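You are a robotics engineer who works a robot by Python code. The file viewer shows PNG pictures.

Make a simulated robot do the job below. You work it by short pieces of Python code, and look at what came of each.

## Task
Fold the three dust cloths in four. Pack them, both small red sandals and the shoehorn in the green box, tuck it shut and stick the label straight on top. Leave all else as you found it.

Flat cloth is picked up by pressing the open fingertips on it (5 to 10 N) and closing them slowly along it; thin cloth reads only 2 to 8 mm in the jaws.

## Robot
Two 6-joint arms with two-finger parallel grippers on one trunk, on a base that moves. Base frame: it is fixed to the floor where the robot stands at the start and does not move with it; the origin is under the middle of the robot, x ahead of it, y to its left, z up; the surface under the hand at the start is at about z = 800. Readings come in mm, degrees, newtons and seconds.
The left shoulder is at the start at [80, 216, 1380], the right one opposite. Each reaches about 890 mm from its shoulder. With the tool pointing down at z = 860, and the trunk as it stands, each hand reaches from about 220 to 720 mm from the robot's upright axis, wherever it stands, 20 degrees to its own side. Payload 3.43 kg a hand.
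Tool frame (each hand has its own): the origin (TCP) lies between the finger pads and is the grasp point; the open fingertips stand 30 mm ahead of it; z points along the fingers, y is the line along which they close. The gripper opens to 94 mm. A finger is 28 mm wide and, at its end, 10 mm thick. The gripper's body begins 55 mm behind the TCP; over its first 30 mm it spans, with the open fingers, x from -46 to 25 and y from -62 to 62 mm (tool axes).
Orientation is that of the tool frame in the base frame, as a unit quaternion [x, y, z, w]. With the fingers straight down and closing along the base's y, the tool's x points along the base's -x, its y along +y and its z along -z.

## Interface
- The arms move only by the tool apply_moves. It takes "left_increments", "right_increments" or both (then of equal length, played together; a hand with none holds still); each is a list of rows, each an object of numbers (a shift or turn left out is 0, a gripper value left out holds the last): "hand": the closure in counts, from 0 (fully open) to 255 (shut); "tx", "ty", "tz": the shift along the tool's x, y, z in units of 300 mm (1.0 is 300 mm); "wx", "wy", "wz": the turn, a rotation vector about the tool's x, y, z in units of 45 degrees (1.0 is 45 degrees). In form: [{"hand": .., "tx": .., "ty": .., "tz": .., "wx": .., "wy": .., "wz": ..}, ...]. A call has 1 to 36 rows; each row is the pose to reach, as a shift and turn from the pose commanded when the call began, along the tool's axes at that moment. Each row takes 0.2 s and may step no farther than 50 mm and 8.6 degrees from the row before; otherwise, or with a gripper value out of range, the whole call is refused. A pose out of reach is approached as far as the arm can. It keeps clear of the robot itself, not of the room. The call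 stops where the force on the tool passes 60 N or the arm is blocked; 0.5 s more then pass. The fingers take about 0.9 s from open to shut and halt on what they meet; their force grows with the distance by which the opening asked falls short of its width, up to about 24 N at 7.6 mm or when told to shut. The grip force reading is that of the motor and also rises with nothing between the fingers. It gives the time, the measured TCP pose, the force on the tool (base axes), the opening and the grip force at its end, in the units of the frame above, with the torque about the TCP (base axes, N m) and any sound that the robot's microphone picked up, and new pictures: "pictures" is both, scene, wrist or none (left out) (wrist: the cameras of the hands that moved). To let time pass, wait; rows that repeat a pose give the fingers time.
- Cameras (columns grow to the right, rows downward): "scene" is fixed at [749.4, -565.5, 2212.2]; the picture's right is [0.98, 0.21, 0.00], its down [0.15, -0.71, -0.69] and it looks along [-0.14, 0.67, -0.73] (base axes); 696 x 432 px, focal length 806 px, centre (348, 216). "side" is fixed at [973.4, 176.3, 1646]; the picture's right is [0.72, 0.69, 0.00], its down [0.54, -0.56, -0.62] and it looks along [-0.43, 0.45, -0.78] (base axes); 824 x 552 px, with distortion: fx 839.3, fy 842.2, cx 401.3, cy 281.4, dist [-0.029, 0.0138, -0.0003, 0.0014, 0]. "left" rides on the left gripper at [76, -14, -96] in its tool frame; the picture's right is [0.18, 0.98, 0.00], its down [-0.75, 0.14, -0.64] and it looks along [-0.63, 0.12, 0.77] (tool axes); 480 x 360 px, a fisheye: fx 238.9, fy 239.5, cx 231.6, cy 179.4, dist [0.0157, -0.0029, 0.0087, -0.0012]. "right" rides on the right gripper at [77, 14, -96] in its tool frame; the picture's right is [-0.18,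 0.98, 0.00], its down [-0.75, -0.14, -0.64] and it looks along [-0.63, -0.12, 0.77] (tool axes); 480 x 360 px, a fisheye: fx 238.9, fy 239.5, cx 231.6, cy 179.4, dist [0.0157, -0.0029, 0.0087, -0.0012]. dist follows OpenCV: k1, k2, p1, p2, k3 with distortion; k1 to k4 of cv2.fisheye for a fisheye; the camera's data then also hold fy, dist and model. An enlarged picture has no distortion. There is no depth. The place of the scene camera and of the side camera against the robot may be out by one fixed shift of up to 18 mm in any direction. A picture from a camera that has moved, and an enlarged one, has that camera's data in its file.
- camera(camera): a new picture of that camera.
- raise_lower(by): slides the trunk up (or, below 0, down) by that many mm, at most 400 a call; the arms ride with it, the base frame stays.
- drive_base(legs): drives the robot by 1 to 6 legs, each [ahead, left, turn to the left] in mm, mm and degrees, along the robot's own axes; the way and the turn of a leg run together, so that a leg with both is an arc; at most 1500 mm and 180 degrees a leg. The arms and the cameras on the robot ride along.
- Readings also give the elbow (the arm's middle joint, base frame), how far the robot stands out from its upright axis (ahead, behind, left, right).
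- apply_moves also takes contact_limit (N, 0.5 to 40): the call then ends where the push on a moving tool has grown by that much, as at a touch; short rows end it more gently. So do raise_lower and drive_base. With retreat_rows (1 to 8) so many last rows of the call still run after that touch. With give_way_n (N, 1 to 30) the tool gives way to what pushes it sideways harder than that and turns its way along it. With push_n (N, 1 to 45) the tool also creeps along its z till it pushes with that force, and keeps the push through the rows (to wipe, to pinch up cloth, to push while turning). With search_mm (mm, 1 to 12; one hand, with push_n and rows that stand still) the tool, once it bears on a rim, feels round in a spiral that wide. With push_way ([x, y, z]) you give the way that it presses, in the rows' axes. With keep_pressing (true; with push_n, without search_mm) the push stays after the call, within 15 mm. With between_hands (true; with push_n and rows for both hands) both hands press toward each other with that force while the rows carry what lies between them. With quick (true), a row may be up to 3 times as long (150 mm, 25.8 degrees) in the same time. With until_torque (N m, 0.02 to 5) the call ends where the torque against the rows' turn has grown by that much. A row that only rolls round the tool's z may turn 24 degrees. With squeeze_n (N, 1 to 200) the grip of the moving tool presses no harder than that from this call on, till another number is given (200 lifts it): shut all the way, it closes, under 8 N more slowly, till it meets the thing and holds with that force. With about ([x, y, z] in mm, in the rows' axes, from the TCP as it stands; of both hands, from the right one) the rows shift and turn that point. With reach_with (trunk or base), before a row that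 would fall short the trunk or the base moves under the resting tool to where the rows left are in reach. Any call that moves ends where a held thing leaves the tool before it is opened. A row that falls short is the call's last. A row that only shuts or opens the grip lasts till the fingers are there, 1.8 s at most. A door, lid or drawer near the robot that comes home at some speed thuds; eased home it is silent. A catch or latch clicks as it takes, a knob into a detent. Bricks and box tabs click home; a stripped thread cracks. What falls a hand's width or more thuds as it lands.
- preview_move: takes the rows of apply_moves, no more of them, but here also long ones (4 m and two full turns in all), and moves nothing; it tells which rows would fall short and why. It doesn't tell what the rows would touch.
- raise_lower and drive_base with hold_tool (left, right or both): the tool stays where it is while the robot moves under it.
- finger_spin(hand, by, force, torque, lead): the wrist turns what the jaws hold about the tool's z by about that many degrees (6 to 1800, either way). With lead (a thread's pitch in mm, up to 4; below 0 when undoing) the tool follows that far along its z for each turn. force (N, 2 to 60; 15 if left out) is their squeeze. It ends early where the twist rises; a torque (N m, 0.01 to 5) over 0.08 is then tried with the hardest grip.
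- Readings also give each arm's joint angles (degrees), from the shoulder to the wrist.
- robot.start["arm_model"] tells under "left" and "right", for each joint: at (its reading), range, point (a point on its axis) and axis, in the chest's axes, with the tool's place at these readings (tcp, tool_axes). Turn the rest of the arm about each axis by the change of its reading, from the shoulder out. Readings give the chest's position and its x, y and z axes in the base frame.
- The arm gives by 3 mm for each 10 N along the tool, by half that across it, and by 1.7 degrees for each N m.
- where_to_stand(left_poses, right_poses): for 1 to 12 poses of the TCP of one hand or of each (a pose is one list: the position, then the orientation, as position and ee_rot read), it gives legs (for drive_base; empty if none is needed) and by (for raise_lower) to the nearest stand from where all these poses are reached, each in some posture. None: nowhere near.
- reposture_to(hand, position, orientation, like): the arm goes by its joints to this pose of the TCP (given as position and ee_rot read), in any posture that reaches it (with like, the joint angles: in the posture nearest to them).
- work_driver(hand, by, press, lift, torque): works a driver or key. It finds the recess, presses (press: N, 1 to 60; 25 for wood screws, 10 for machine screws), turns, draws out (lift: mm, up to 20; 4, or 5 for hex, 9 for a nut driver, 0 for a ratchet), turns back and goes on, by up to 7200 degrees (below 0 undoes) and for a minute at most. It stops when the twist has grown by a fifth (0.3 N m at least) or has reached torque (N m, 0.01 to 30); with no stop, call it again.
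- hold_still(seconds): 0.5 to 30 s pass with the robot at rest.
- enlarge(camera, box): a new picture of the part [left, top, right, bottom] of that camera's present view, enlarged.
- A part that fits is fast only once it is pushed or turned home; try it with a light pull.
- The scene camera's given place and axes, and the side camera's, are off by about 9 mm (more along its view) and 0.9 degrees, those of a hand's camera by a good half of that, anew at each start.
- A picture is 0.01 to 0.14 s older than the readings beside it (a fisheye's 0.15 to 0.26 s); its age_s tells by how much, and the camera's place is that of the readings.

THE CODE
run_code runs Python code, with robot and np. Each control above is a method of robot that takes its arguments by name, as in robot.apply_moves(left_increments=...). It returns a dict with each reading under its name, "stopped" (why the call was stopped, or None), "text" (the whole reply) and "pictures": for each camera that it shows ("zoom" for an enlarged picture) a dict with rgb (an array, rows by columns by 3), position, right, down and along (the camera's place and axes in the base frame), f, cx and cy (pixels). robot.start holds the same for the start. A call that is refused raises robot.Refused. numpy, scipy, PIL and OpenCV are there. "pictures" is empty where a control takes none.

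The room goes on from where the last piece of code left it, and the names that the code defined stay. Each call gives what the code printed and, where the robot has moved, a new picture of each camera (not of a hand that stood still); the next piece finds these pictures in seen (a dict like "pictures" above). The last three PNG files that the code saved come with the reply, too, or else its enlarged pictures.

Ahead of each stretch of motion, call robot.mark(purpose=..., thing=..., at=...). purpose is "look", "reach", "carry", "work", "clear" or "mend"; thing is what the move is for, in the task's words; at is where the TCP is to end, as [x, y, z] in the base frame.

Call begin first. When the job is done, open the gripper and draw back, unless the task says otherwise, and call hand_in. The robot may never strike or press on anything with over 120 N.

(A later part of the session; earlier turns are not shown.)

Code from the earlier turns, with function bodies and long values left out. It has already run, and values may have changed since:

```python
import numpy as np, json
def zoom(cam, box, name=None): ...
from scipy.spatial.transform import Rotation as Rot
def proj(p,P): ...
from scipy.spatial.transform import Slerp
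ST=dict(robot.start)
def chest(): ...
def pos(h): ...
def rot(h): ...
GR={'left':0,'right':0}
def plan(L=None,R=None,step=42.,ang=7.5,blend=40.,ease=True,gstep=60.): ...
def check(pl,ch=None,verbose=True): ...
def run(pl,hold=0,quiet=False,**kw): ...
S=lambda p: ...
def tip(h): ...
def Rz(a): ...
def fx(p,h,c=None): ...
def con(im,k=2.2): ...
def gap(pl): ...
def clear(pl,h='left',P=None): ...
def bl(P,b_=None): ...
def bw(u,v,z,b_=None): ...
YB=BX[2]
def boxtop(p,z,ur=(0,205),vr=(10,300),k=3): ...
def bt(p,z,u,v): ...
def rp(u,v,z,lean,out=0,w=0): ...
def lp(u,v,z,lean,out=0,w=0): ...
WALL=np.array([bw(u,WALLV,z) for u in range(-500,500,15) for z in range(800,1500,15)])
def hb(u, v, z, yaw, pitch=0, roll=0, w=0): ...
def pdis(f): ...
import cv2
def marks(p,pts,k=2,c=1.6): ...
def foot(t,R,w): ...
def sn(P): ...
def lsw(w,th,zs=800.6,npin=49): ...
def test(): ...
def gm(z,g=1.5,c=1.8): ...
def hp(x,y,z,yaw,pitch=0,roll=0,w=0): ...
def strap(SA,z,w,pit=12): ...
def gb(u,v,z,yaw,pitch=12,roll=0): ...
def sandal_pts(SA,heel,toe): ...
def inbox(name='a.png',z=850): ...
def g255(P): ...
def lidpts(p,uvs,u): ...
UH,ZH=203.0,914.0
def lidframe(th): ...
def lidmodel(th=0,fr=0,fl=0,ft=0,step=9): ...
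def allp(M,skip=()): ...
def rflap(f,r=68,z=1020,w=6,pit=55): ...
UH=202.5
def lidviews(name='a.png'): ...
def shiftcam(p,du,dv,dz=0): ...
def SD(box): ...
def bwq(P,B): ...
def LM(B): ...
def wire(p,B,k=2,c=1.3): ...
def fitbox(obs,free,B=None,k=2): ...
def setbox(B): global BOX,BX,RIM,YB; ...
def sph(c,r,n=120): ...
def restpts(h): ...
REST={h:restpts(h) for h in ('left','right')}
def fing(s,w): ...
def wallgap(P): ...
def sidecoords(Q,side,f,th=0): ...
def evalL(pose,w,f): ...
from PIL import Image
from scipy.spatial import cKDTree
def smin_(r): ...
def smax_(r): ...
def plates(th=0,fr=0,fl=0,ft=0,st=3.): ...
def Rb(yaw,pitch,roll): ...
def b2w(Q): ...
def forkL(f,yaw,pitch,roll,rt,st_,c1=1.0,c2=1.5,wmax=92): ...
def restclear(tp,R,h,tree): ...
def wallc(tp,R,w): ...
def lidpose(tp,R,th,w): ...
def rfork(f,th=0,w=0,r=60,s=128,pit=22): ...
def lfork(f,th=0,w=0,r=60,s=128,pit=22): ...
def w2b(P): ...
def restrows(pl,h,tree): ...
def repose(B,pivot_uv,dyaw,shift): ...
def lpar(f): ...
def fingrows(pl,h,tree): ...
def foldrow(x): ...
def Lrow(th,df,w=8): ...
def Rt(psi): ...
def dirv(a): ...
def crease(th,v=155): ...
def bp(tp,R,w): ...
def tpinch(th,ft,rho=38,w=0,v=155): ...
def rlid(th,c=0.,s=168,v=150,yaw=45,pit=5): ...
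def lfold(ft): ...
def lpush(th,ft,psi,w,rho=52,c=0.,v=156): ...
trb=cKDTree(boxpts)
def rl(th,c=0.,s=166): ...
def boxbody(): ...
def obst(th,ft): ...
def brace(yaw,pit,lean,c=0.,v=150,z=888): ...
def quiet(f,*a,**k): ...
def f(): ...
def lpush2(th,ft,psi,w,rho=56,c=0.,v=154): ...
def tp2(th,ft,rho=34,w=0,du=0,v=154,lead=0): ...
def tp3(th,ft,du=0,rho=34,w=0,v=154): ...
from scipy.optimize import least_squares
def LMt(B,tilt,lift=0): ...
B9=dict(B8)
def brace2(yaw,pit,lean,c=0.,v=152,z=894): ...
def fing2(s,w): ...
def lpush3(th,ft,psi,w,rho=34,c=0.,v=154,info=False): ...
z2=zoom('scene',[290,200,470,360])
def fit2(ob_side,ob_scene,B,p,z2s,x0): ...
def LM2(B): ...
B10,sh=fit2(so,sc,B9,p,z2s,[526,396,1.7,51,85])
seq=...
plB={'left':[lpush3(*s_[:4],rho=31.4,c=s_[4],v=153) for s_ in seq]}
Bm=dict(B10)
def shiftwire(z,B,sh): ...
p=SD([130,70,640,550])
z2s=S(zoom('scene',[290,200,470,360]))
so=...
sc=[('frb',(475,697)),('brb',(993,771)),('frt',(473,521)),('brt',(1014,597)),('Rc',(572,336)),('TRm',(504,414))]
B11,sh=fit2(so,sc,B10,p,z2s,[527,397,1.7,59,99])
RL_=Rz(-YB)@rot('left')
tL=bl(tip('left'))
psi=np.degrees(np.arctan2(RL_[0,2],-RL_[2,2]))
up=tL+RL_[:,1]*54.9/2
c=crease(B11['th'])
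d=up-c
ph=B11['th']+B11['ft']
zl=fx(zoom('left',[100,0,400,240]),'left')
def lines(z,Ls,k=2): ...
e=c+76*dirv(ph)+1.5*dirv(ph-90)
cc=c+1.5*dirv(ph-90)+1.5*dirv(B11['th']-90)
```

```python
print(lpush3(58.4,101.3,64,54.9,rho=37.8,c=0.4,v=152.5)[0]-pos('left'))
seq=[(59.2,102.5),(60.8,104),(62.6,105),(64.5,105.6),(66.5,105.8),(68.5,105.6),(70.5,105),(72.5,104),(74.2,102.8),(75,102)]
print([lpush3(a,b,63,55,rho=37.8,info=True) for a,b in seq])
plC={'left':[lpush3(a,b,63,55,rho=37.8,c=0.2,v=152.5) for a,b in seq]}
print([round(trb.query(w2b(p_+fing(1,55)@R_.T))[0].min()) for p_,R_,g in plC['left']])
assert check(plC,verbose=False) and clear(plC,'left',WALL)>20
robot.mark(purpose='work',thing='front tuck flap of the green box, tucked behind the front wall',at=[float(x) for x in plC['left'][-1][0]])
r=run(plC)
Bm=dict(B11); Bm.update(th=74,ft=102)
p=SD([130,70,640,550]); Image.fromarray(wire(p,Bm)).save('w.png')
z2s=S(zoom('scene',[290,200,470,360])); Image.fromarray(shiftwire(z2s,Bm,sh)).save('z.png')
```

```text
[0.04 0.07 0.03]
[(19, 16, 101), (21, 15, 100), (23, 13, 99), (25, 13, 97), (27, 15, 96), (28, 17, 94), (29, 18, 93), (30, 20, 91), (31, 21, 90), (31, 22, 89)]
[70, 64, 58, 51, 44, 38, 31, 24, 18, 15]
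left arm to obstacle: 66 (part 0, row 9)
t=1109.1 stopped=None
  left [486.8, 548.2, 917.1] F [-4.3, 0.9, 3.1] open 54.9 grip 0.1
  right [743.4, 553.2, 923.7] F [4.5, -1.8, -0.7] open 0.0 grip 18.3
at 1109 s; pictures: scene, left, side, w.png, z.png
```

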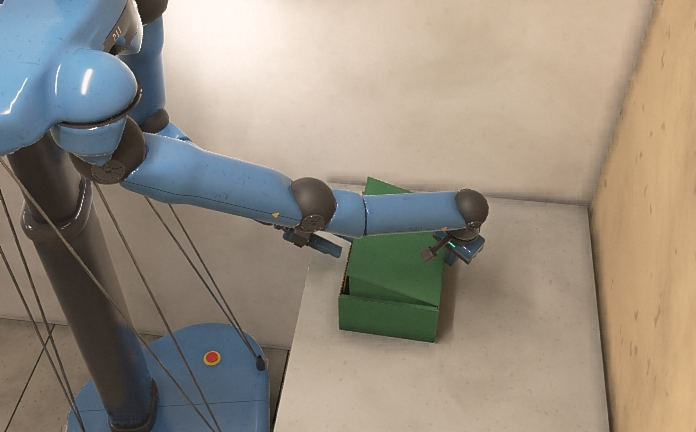

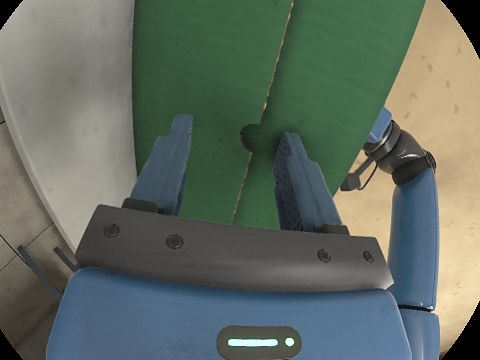

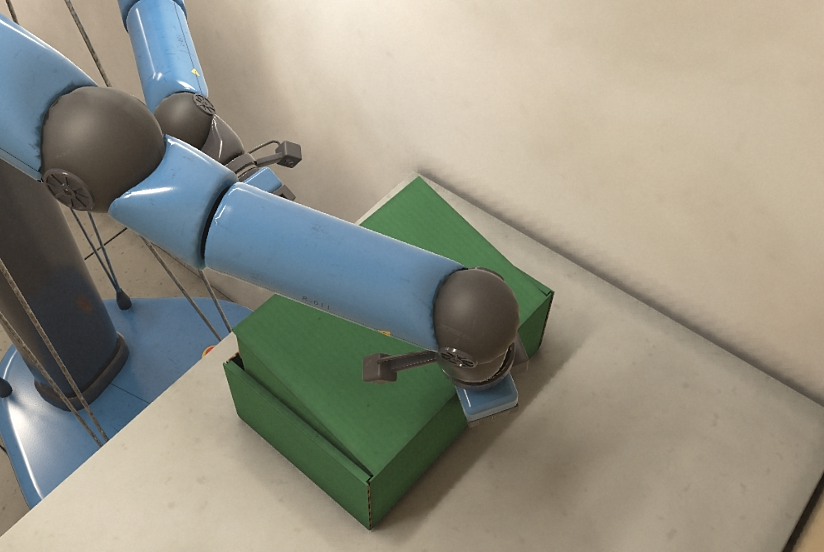

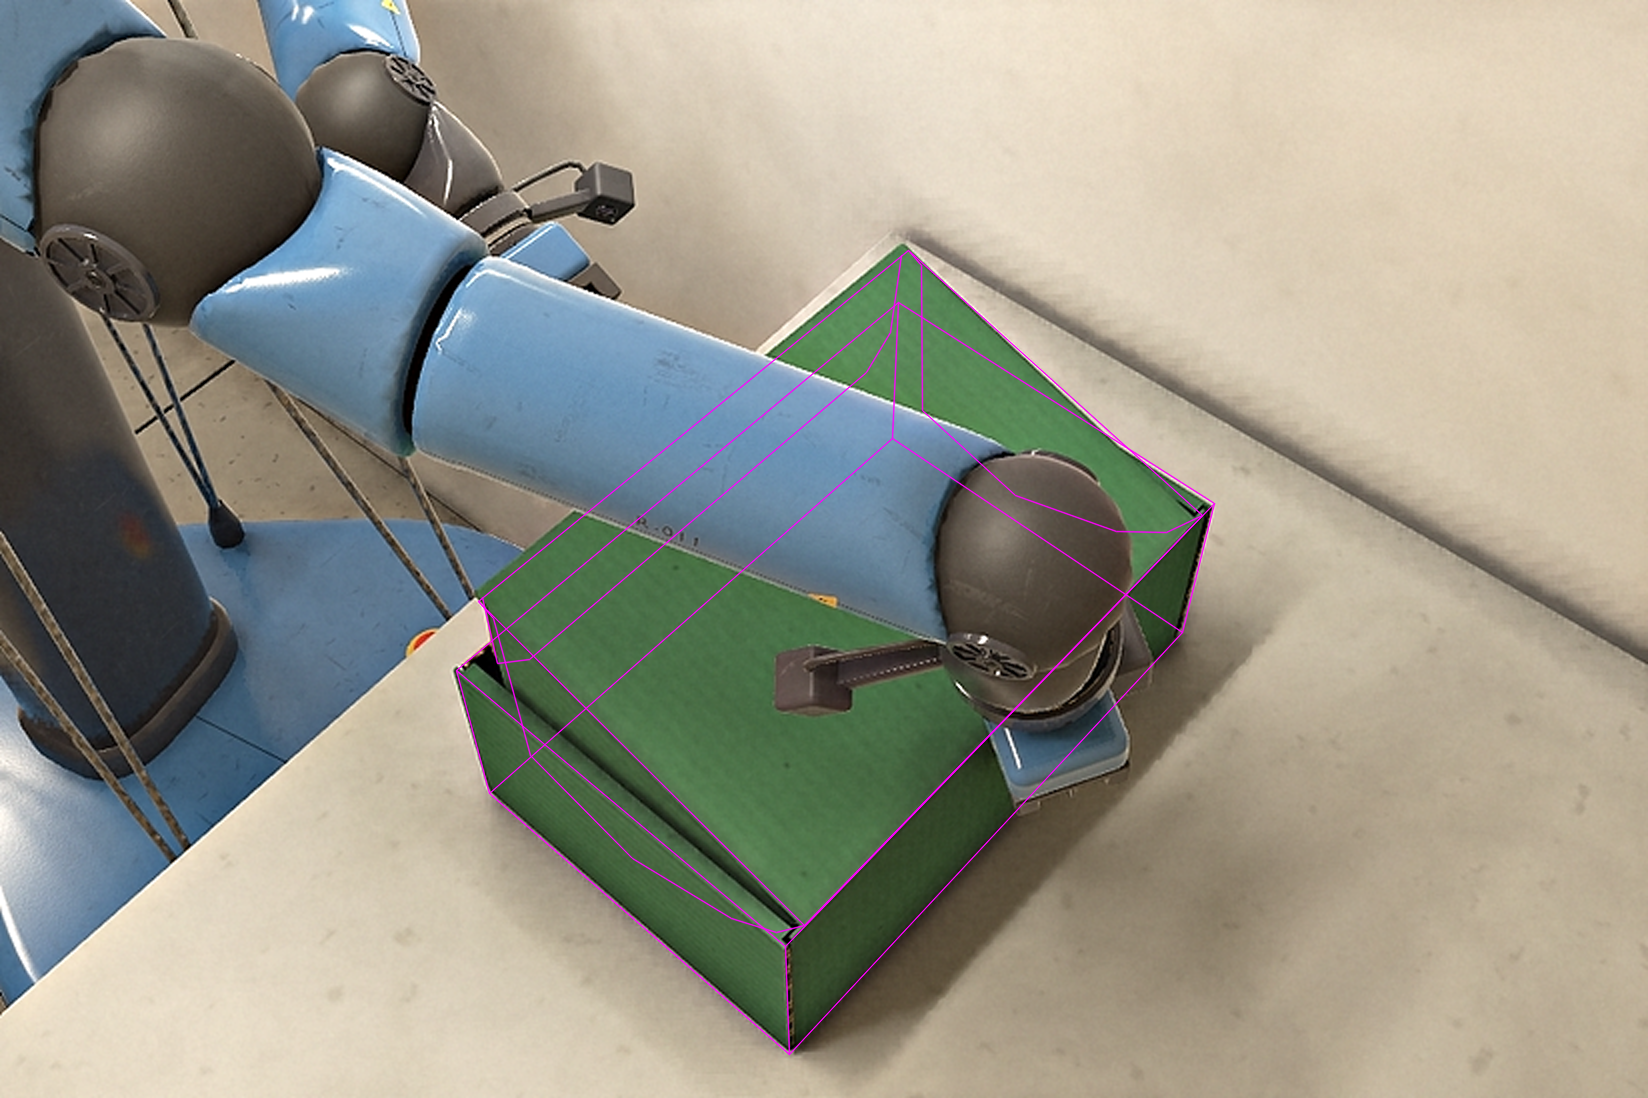

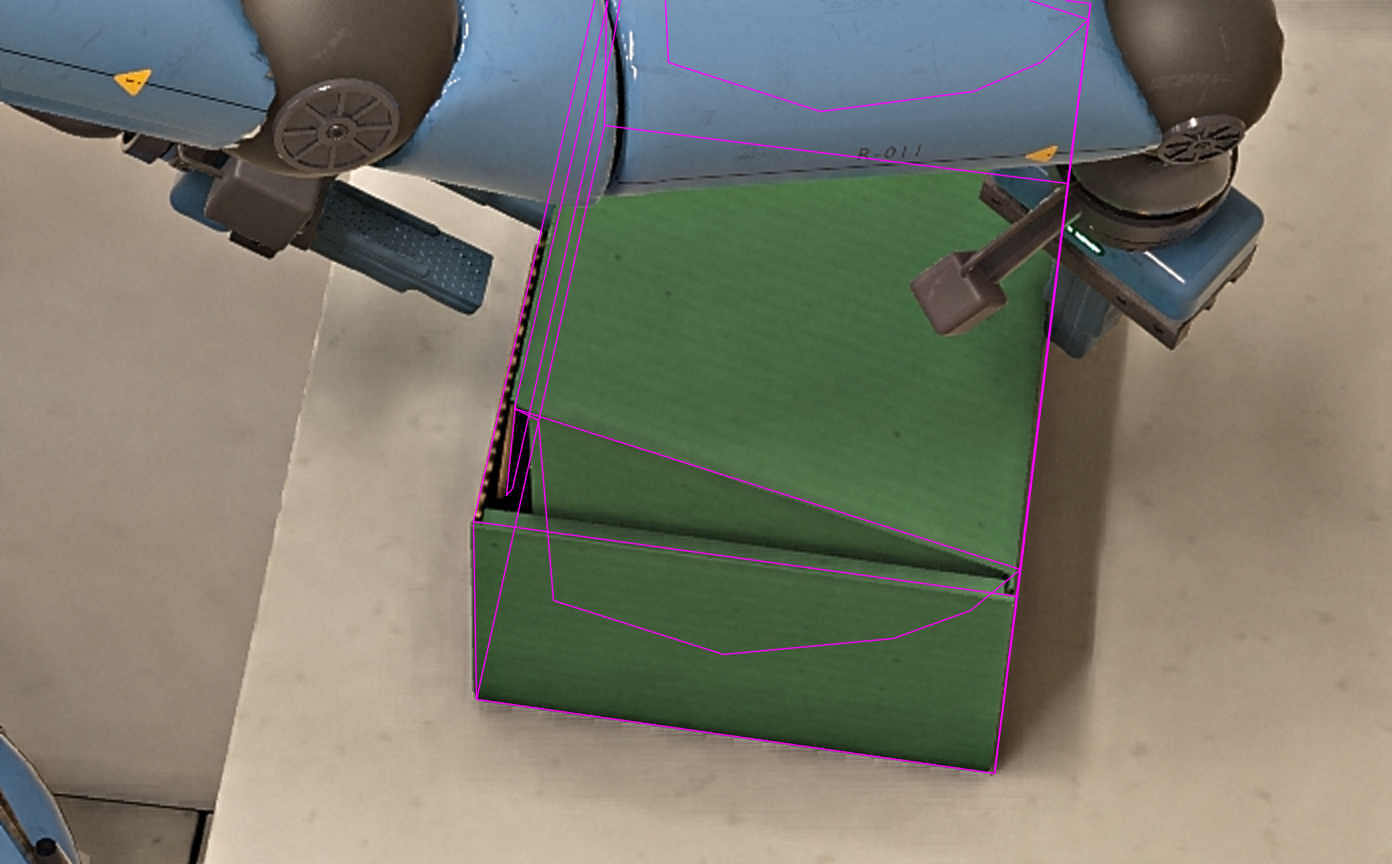

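```python
def rl2(th,c=0.,s=172): return rlid(th,c,s,155,45,12)
tR=bl(tip('right')); RR_=Rz(-YB)@rot('right')
fin=rl2(73.5,c=3); tf=bl(fin[0]+fin[1][:,2]*30); print(tf)
plR=plan(R=[bp(tR+[0,0,52],RR_,0),bp(tf+[55,0,22],Rb(48,13,0),0),fin],step=34,blend=35)
ok=check(plR); g_=gap(plR); T=cKDTree(obst(73,102)); a_=restrows(plR,'right',T); b_=fingrows(plR,'right',T); print(a_,b_)
if ok and g_>15 and a_.min()>15:
    robot.mark(purpose='reach',thing='lid of the green box',at=[float(x) for x in fin[0]])
    r=run(plR)
    p=SD([130,70,640,550]); Image.fromarray(wire(p,Bm)).save('w.png')
```

```text
[ 55.97 155.   970.08]
right 8 rows; worst ik err 0.0 
   qmin [ -23.22   18.06    0.     36.1     1.71 -108.49  -36.46] qmax [ -9.19  49.58   0.   102.3   15.85 -83.82  -7.12] 
   qend [ -23.22   18.06    0.    102.3     1.71 -108.49   -7.12]
least gap between arms 63 (parts 4,4) at row 7
[ 68.  96. 102. 101.  99.  91.  80.  75.] [-0. 22. 32. 34. 36. 30. 12.  2.]
t=1111.1 stopped=stopped in row 8 (right hand): the force on the tool passed its limit at 66 N (the readings are from after the stop); the commanded pose is now the measured one
  left [469.5, 549.3, 900.0] F [-6.6, 1.7, 1.7] open 56.1 grip 2.2
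  right [628.9, 552.3, 1042.4] F [9.6, 0.5, 5.6] open 0.0 grip 0.0
at 1111 s; hardest force stop 66 N; pictures: scene, right, left, side, w.png
```

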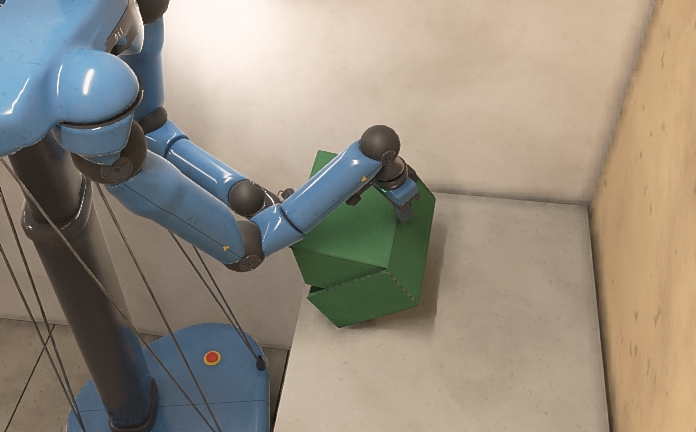

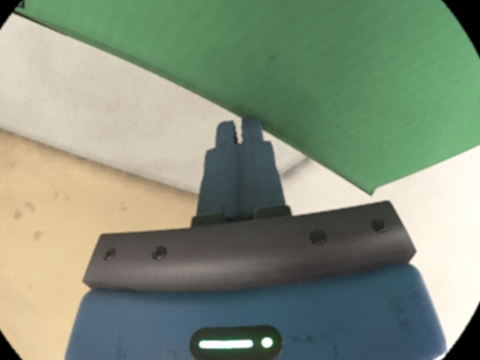

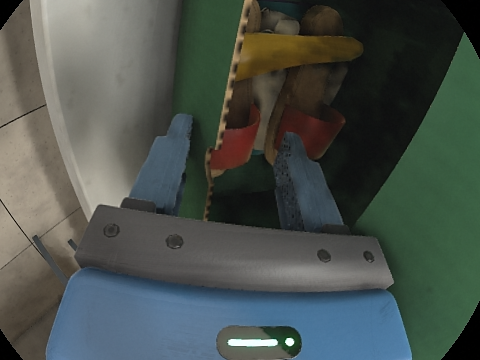

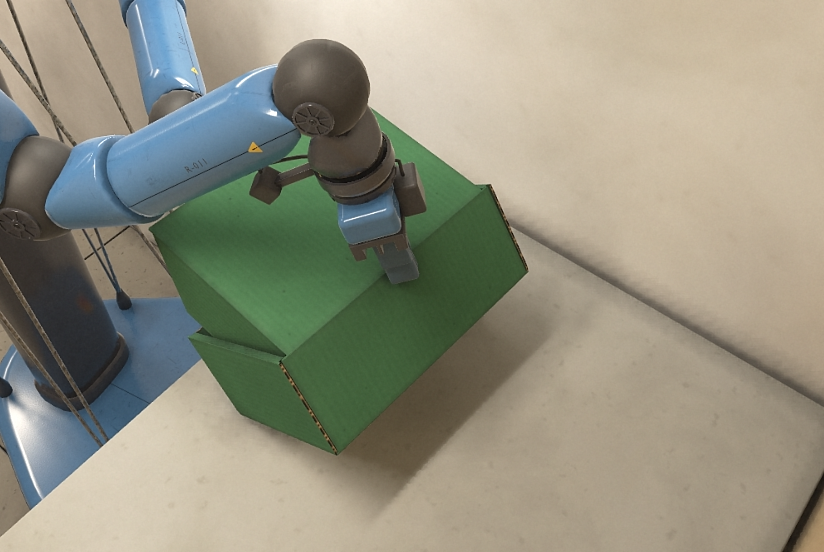

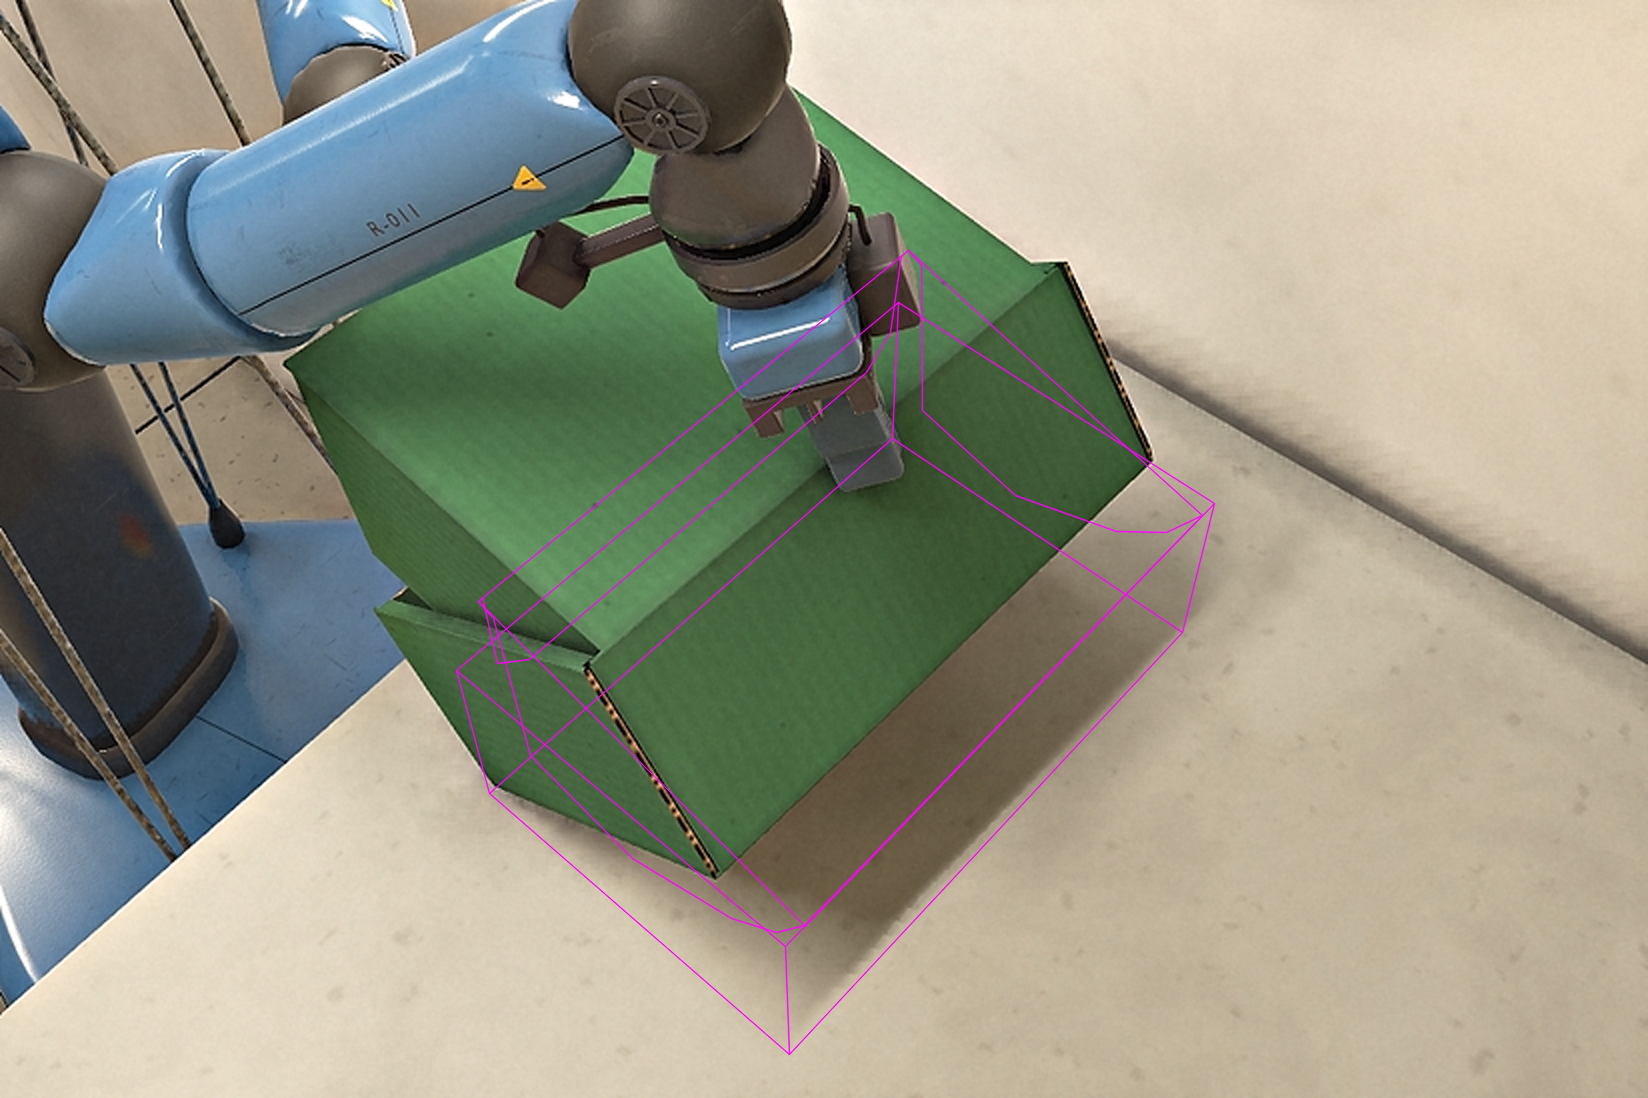

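```python
z2s=S(zoom('scene',[250,130,490,360])); Image.fromarray(cv2.resize(con(z2s['rgb'],1.3),None,fx=2,fy=2,interpolation=cv2.INTER_CUBIC)).save('z.png')
zl=fx(zoom('left',[100,0,460,260]),'left'); Image.fromarray(cv2.resize(con(zl['rgb'],1.3),None,fx=2,fy=2,interpolation=cv2.INTER_CUBIC)).save('z2.png')
for h in ('left','right'): print(h, bl(tip(h)), np.round(Rz(-YB)@rot(h),2), ST[h+'_joint angles'])
print(chest()[0]); print(ST['text'][-900:] if 'text' in ST else r['text'][-900:])
```

```text
left [-28.6  153.97 884.  ] [[ 0.    0.53  0.85]
 [ 1.   -0.   -0.  ]
 [ 0.    0.85 -0.53]] [-44.2, -18.7, 0.0, 108.4, -38.8, -42.7, -42.3]
right [ 112.4   157.66 1013.72] [[-0.66 -0.72  0.23]
 [-0.69  0.7   0.18]
 [-0.29 -0.04 -0.96]] [-20.1, 24.3, 0.0, 100.5, 1.1, -107.7, -11.5]
[  70.7  428.3 1403.8]
les: [-44.2, -18.7, 0.0, 108.4, -38.8, -42.7, -42.3]
left_elbow: [15.9, 696.0, 1049.0]
right_position: [628.9, 552.3, 1042.4]
right_ee_rot: [-0.401, 0.904, 0.04, 0.143]
right_force: [9.6, 0.5, 5.6]
right_wrist_torque: [0.29, -0.28, -0.25]
right_opening: 0.0
right_grip_force: 0.0
right_joint angles: [-20.1, 24.3, 0.0, 100.5, 1.1, -107.7, -11.5]
right_elbow: [352.0, 349.0, 1089.0]
right joints allow a turn about the tool's z of: [180.0, -160.0]
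trunk travel left (down, up): [-736.0, 104.0]
robot x, y, heading: [70.8, 427.4, 15.7]
stands out: [600.0, 370.0, 370.0, 370.0]
chest position: [70.7, 428.3, 1403.8]
chest axes: [[0.9628, 0.2703, -0.0016], [-0.2703, 0.9628, 0.0001], [0.0016, 0.0003, 1.0]]
stops so far: 2, the hardest at 66 N
stopped in row 8 (right hand): the force on the tool passed its limit at 66 N (the readings are from after the stop); the commanded pose is now the measured one
at 1112 s; pictures: z.png, z2.png
```

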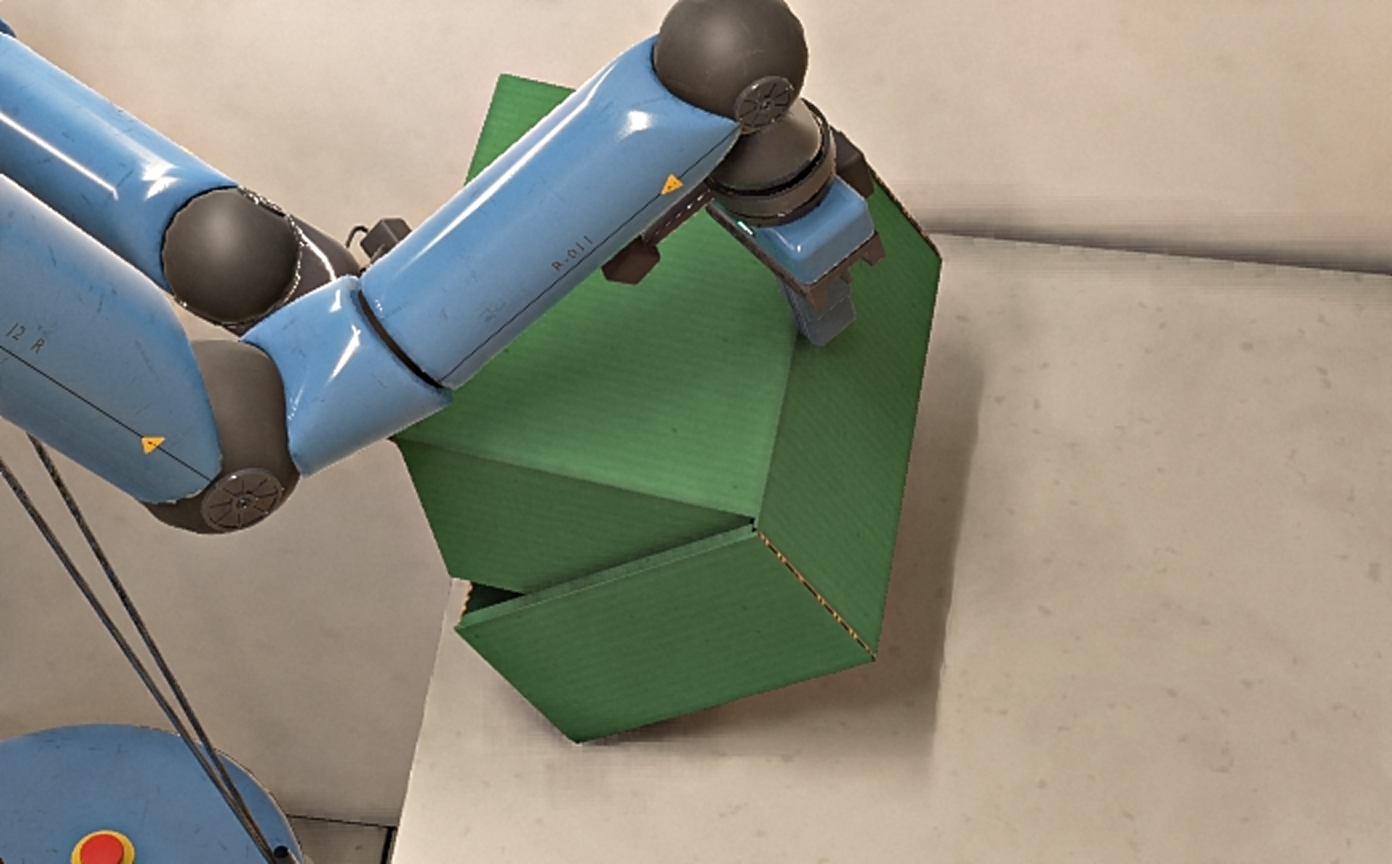

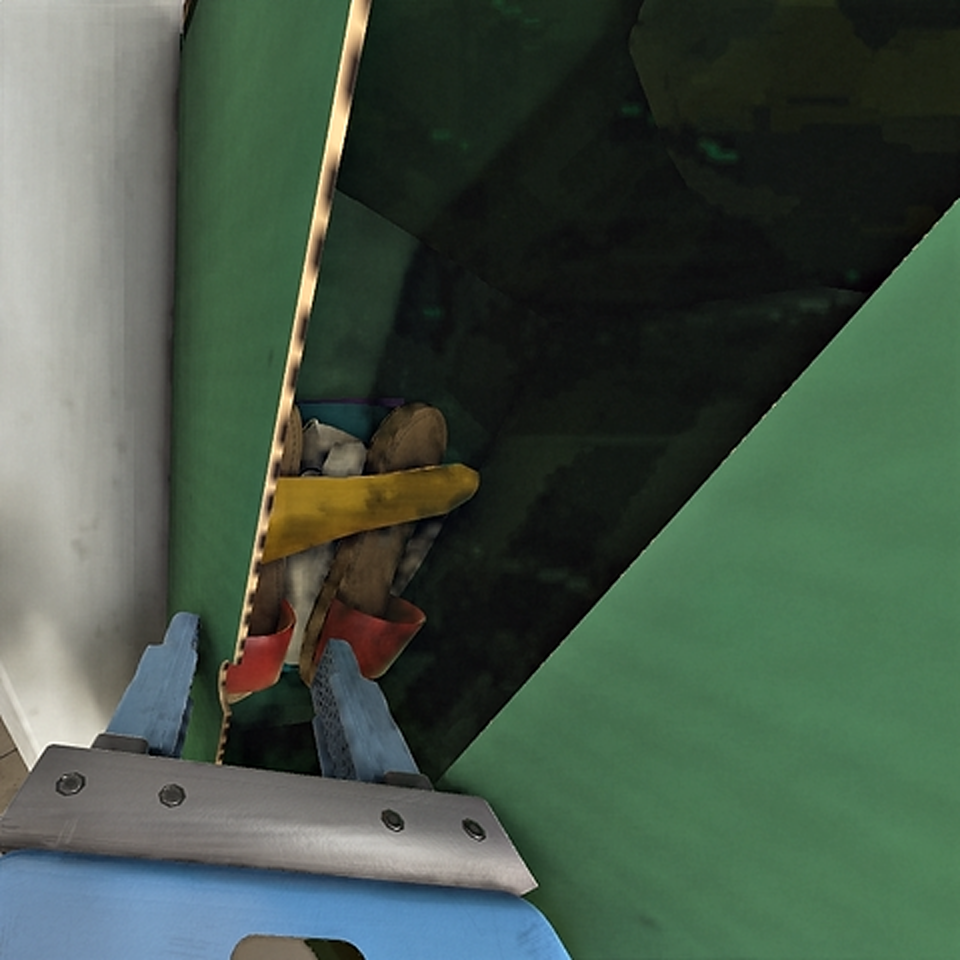

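```python
def LM3(B,tilt):
    m=LM2(B); o=np.array(bwq(np.array([-1.,0,800]),B)); Q=Rz(B['yaw'])@Rot.from_euler('y',-tilt,degrees=True).as_matrix()@Rz(-B['yaw'])
    return {k:o+Q@(v-o) for k,v in m.items()}
so=[('brb',(718,878)),('blb',(1151,462)),('blt',(1068,264)),('brt',(585,668)),('frb',(494,785)),('frt',(374,608)),('Rc',(285,364)),('Rtop',(373,552))]
sc=[('frb',(578,742)),('brb',(876,660)),('frt',(455,628)),('brt',(757,533)),('Rtop',(451,577)),('Lc',(500,74)),('blb',(941,261))]
def res(x):
    B_=dict(B11); B_.update(x=x[0],y=x[1],yaw=x[2],th=x[3]); m=LM3(B_,x[4])
    return np.concatenate([proj(p,m[k])*2-np.array(uv) for k,uv in so]+[proj(z2s,m[k])*2+x[5:7]-np.array(uv) for k,uv in sc])
s_=least_squares(res,[528,397,1.7,50,35,0,-10]); print(s_.x.round(1), np.hypot(*s_.fun.reshape(-1,2).T).round(1))
B12=dict(B11); B12.update(zip(('x','y','yaw','th'),s_.x[:4])); TILT=s_.x[4]; setbox(B12)
O_=np.array([-1.,0,800])
def untilt(Q,t): return O_+(np.atleast_2d(Q)-O_)@Rot.from_euler('y',-t,degrees=True).as_matrix()
for h,w in (('left',56.1),('right',0.)):
    Rh=Rz(-YB)@rot(h); t_=bl(tip(h))
    for s in (1,-1):
        Q=untilt(t_+fing2(s,w)@Rh.T,TILT)
        if h=='left': 
            m=Q[:,2]<913; print(h,s,'tip range',Q[np.argmax(Q[:,0])].round(1),'below rim max u',Q[m][np.argmax(Q[m,0])].round(1) if m.any() else None,'zmin',Q[:,2].min().round(1))
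        else:
            m=Q[:,2]<914; print(h,s,Q[m][np.argmin(Q[m,0])].round(1),'zmin',Q[:,2].min().round(1))
Q=untilt(bl(tip('left'))+(REST['left']-[0,0,30])@(Rz(-YB)@rot('left')).T,TILT)
c=crease(B12['th']); print('crease',c)
for ft in (60,70,80,90,100):
    print(ft, round(cKDTree(plates(B12['th'],90,90,ft)['T']).query(Q)[0].min(),1))
print('psi in box', np.degrees(np.arctan2((Rz(-YB)@rot('left'))[0,2],-(Rz(-YB)@rot('left'))[2,2]))-TILT)
```

```text
[525.1 400.1   1.   47.8  35.6  -6.7  -6.5] [5.  7.9 4.  1.9 3.9 0.1 5.3 7.  8.1 4.6 2.9 2.8 6.  7.  7.9]
left 1 tip range [ 61.5 136.5 898.2] below rim max u [ 61.5 136.5 898.2] zmin 894.4
left -1 tip range [  0.3 136.2 873.2] below rim max u [  0.3 136.2 873.2] zmin 869.4
right 1 [200.3 152.9 913.3] zmin 905.5
right -1 [206.5 146.  909.4] zmin 901.6
crease [  54.29  155.   1048.29]
60 1.4
70 1.2
80 1.4
90 1.1
100 0.2
psi in box 22.216560415769777
at 1112 s; pictures: none, as the robot has not moved
```

```python
RL_=Rz(-YB)@rot('left'); tL=bl(tip('left')); RR_=Rz(-YB)@rot('right'); tR=bl(tip('right'))
Q=tL+fing2(-1,56.1)@RL_.T; A=Q[np.argmax(untilt(Q,TILT)[:,0])]
Fr_=np.vstack([fing2(1,0),fing2(-1,0)]); Q=tR+Fr_@RR_.T; iB=np.argmin(untilt(Q,TILT)[:,0]); Bc=Q[iB]; bloc=Fr_[iB]
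print('A',untilt(A,TILT).round(1),'B',untilt(Bc,TILT).round(1),bloc)
Rend=Rot.from_euler('y',14,degrees=True).as_matrix()@Rb(58,17,0)
sl=Slerp([0,1],Rot.from_matrix([RR_,Rend]))
fr=np.array([0.03,0.1,0.19,0.29,0.4,0.51,0.62,0.72,0.81,0.88,0.93,0.97,0.99,1.0])
plD={'left':[],'right':[]}
for f in fr:
    A2=untilt(A,TILT*f)[0]; B2_=untilt(Bc,TILT*f)[0]; R2=sl(f).as_matrix()
    plD['left'].append((b2w(tL+A2-A)[0]-rot('left')[:,2]*30,rot('left'),None)); plD['right'].append(bp(B2_-R2@bloc,R2,0))
plD['left']=[(a,b,GR['left']) for a,b,_ in plD['left']]
ok=check(plD); gap(plD); clear(plD,'left',WALL)
T=cKDTree(obst(46,90))
for f,(p_,R_,g) in zip(fr,plD['right']):
    Qr=untilt(w2b(p_+REST['right']@R_.T),TILT*(1-f)); Qf=untilt(w2b(p_+(Fr_+[0,0,30])@R_.T),TILT*(1-f))
    print(round(T.query(Qr)[0].min()),Qf[np.argmin(Qf[:,0]+1e3*(Qf[:,2]>935))].round(1),end=' | ')
print(GR)
z=fx(zoom('right',[190,80,290,180]),'right'); Image.fromarray(z['rgb']).save('z.png')
z=SD([350,220,460,310]); Image.fromarray(z['rgb']).save('z2.png')
```

```text
A [[  0.3 136.2 873.2]] B [[200.3 152.9 913.3]] [14. 10.  0.]
left 14 rows; worst ik err 0.0 
   qmin [-44.02 -18.6    0.   106.06 -38.51 -43.1  -50.64] qmax [-39.76 -12.95   0.   108.48 -32.55 -42.59 -42.69] 
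   qend [-39.76 -12.95   0.   106.06 -32.55 -42.8  -50.64]
right 14 rows; worst ik err 0.0 
   qmin [ -19.64   24.77    0.     38.65    1.7  -107.3   -32.72] qmax [ -9.71  48.76   0.    99.3   15.04 -85.77 -12.06] 
   qend [ -9.71  48.76   0.    38.65  15.04 -85.77 -32.72]
least gap between arms 114 (parts 1,0) at row 0
left arm to obstacle: 61 (part 0, row 0)
63 [200.3 152.9 913.3] | 61 [200.3 152.9 913.3] | 59 [200.3 152.9 913.3] | 56 [200.3 152.9 913.3] | 53 [200.3 152.9 913.3] | 49 [200.3 152.9 913.3] | 46 [200.3 152.9 913.3] | 43 [200.3 152.9 913.3] | 40 [200.3 152.9 913.3] | 38 [200.3 152.9 913.3] | 36 [200.3 152.9 913.3] | 35 [200.1 147.8 934.8] | 35 [200.  147.7 934.8] | 34 [199.9 147.7 934.8] | {'left': 105.79787234042553, 'right': 255.0}
at 1112 s; pictures: z.png, z2.png
```

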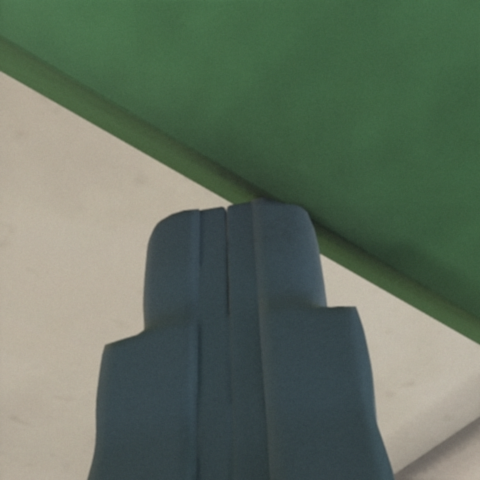

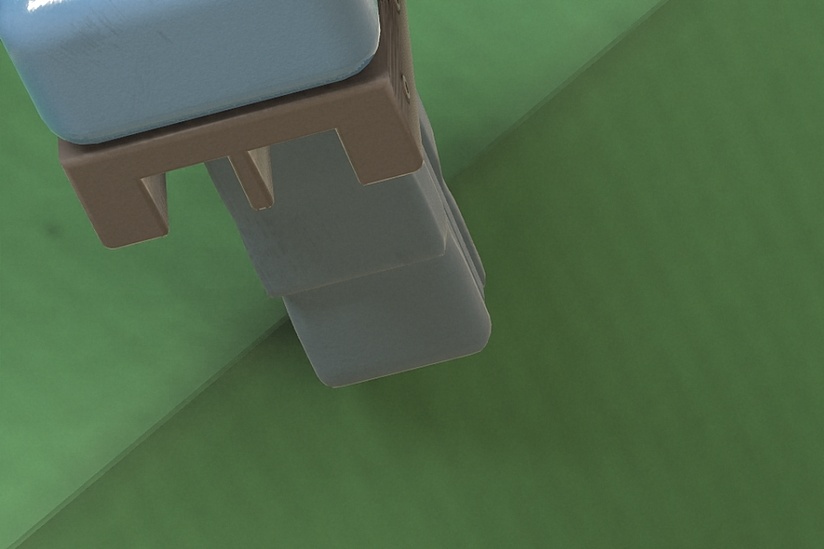

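```python
for i,f in enumerate(fr):
    t=np.radians(TILT*(1-f)); dn=Rz(YB)@np.array([np.sin(t),0,-np.cos(t)]); inn=Rz(YB)@np.array([-np.cos(t),0,-np.sin(t)]); k_=min(1,(i+1)/4)
    p_,R_,g=plD['right'][i]; plD['right'][i]=(p_+dn*5*k_+inn*0.7*k_,R_,g)
assert check(plD,verbose=False)
robot.mark(purpose='mend',thing='green box, set back flat on the table',at=[float(x) for x in plD['right'][-1][0]])
r=run(plD)
Bm=dict(B12); Bm.update(ft=90)
p=SD([130,70,640,550]); Image.fromarray(wire(p,Bm)).save('w.png')
z2s=S(zoom('scene',[290,200,470,360])); Image.fromarray(shiftwire(z2s,Bm,sh)).save('z.png')
```

```text
t=1113.6 stopped=stopped in row 5 (left hand): the held thing left the tool; the commanded pose is now the measured one
  left [480.4, 549.4, 908.6] F [-3.8, 1.1, -1.2] open 55.2 grip 1.0
  right [677.1, 552.4, 1012.1] F [4.1, -1.8, 1.0] open 0.0 grip 0.1
at 1114 s; pictures: scene, right, left, side, w.png, z.png
```

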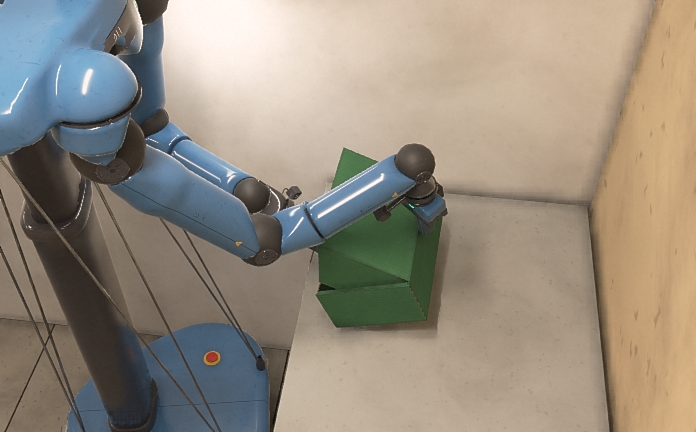

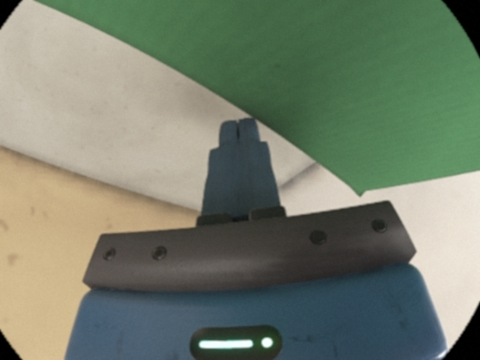

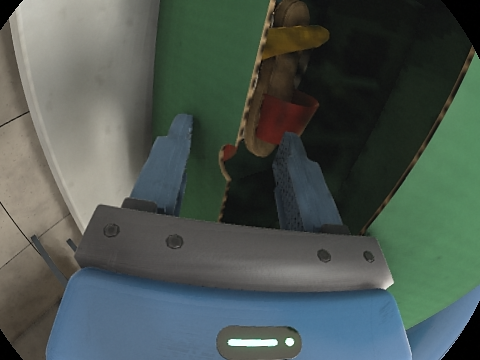

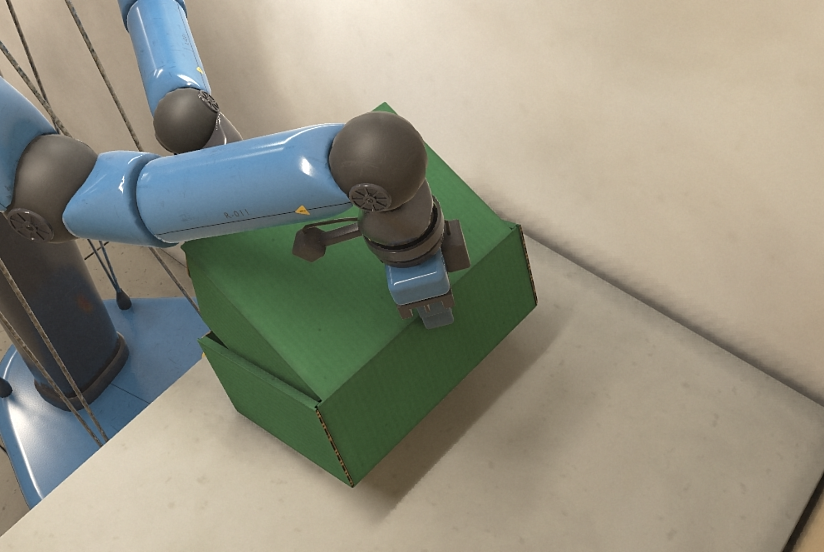

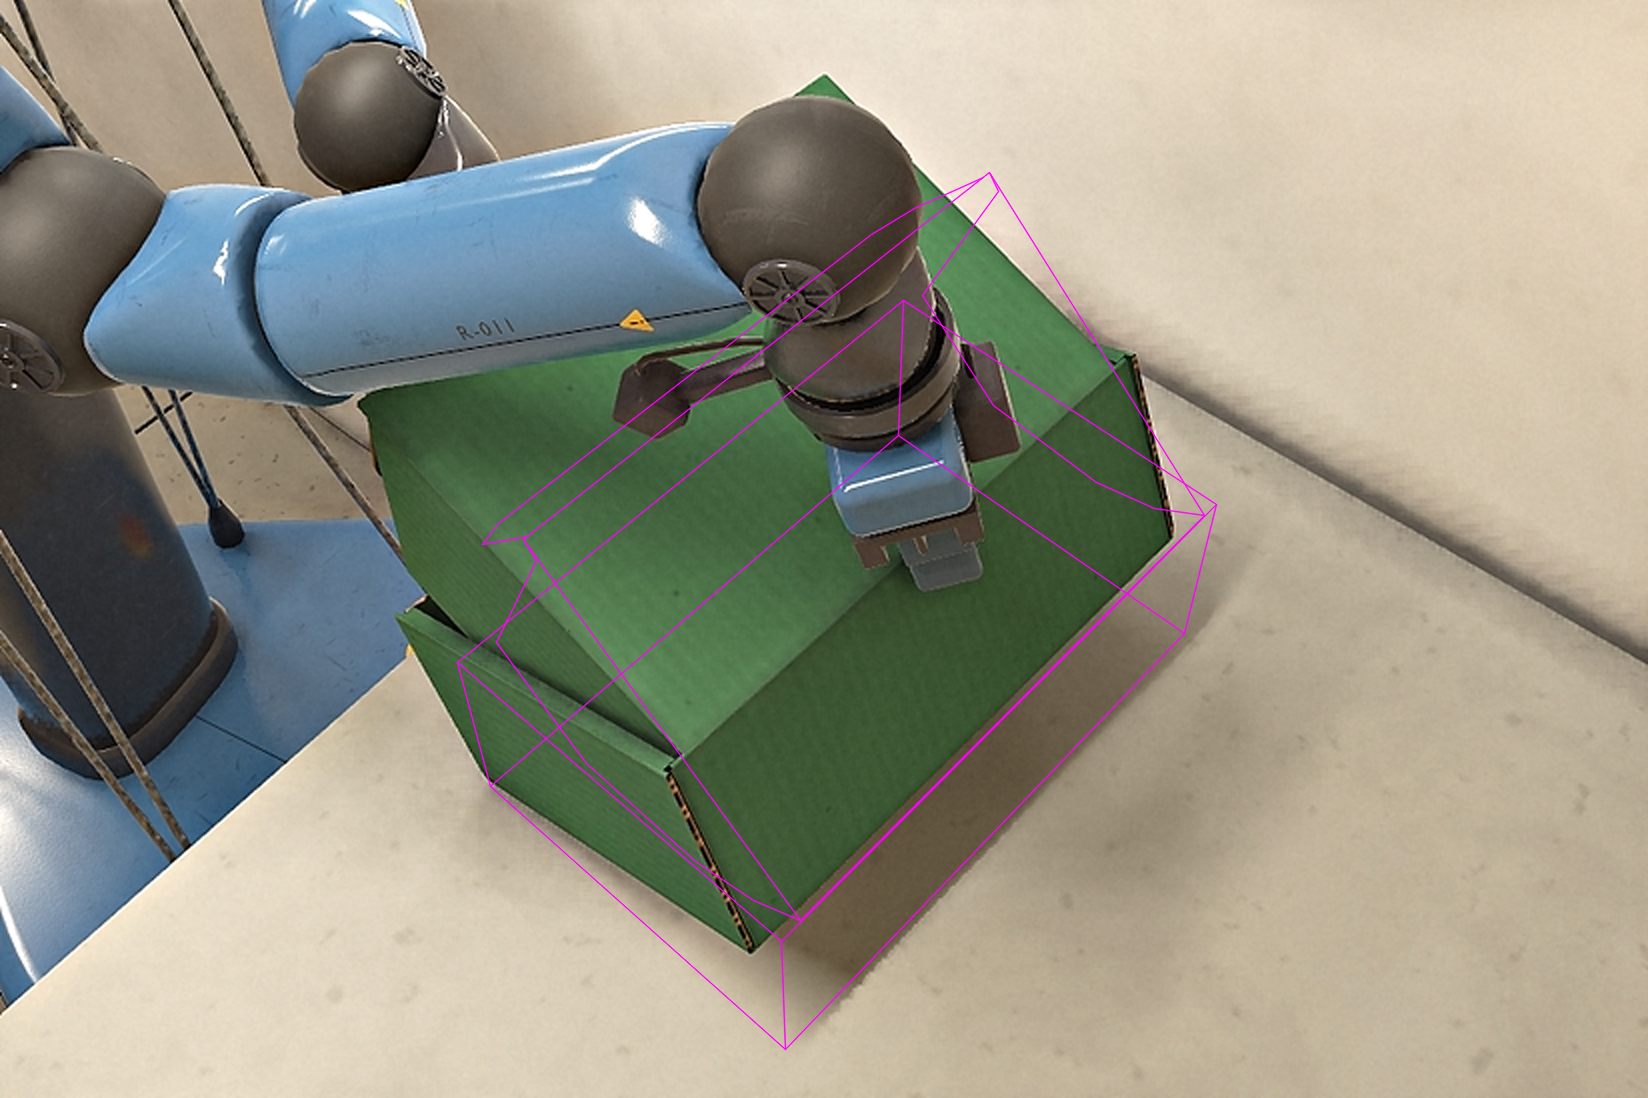

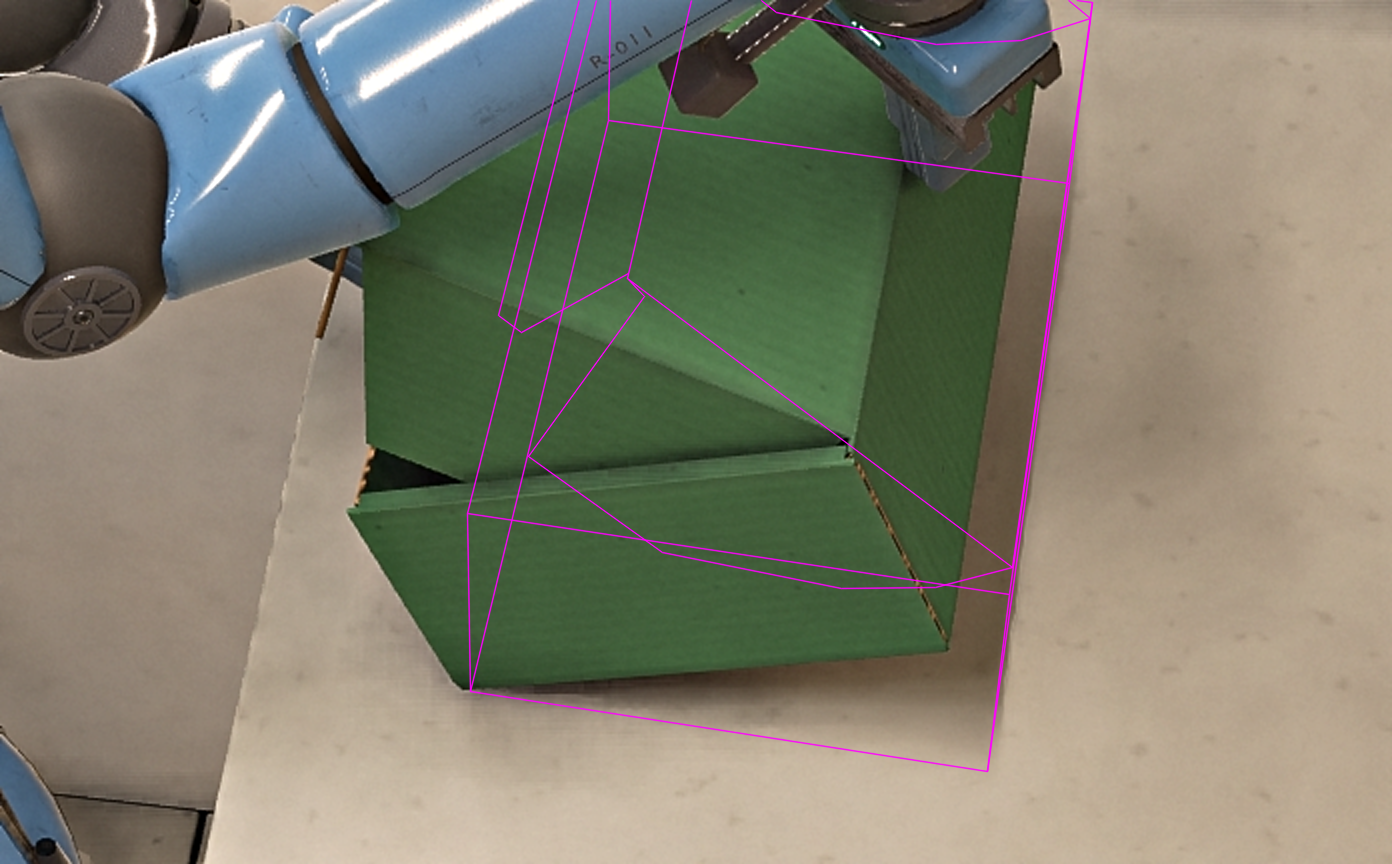

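```python
dist=[np.linalg.norm(p_-pos('right')) for p_,_,_ in plD['right']]; i0=int(np.argmin(dist)); print(i0,np.round(dist[i0-1:i0+2],1), np.round(plD['left'][i0][0]-pos('left'),1),np.round(plD['right'][i0][0]-pos('right'),1))
plE={'left':[],'right':[]}
for i in range(i0+1,len(fr)):
    t=np.radians(TILT*(1-fr[i])); inn=Rz(YB)@np.array([-np.cos(t),0,-np.sin(t)])
    p_,R_,g=plD['right'][i]; plE['right'].append((p_+inn*1.5,R_,g))
    p_,R_,g=plD['left'][i]; plE['left'].append((p_-inn*1.0,R_,g))
# an eased first row
for h in plE:
    p_,R_,g=plE[h][0]; Rm=Slerp([0,1],Rot.from_matrix([rot(h),R_]))(0.4).as_matrix(); t=np.radians(22); inn=Rz(YB)@np.array([-np.cos(t),0,-np.sin(t)])
    plE[h].insert(0,(pos(h)+0.4*(p_-pos(h))+inn*(1.0 if h=='right' else -0.7),Rm,g))
assert check(plE,verbose=False)
r=run(plE)
p=SD([130,70,640,550]); Image.fromarray(wire(p,Bm)).save('w.png')
z2s=S(zoom('scene',[290,200,470,360])); Image.fromarray(shiftwire(z2s,Bm,sh)).save('z.png')
```

```text
4 [ 8.9  8.3 24.8] [ 5.2  0.2 -0.3] [ 5.1  1.  -6.4]
t=1115.8 stopped=None
  left [509.2, 550.0, 912.9] F [-10.5, 0.3, 0.2] open 56.1 grip 2.9
  right [739.7, 555.6, 941.8] F [8.3, -2.5, 7.1] open 0.0 grip 0.0
at 1116 s; pictures: scene, right, left, side, w.png, z.png
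```

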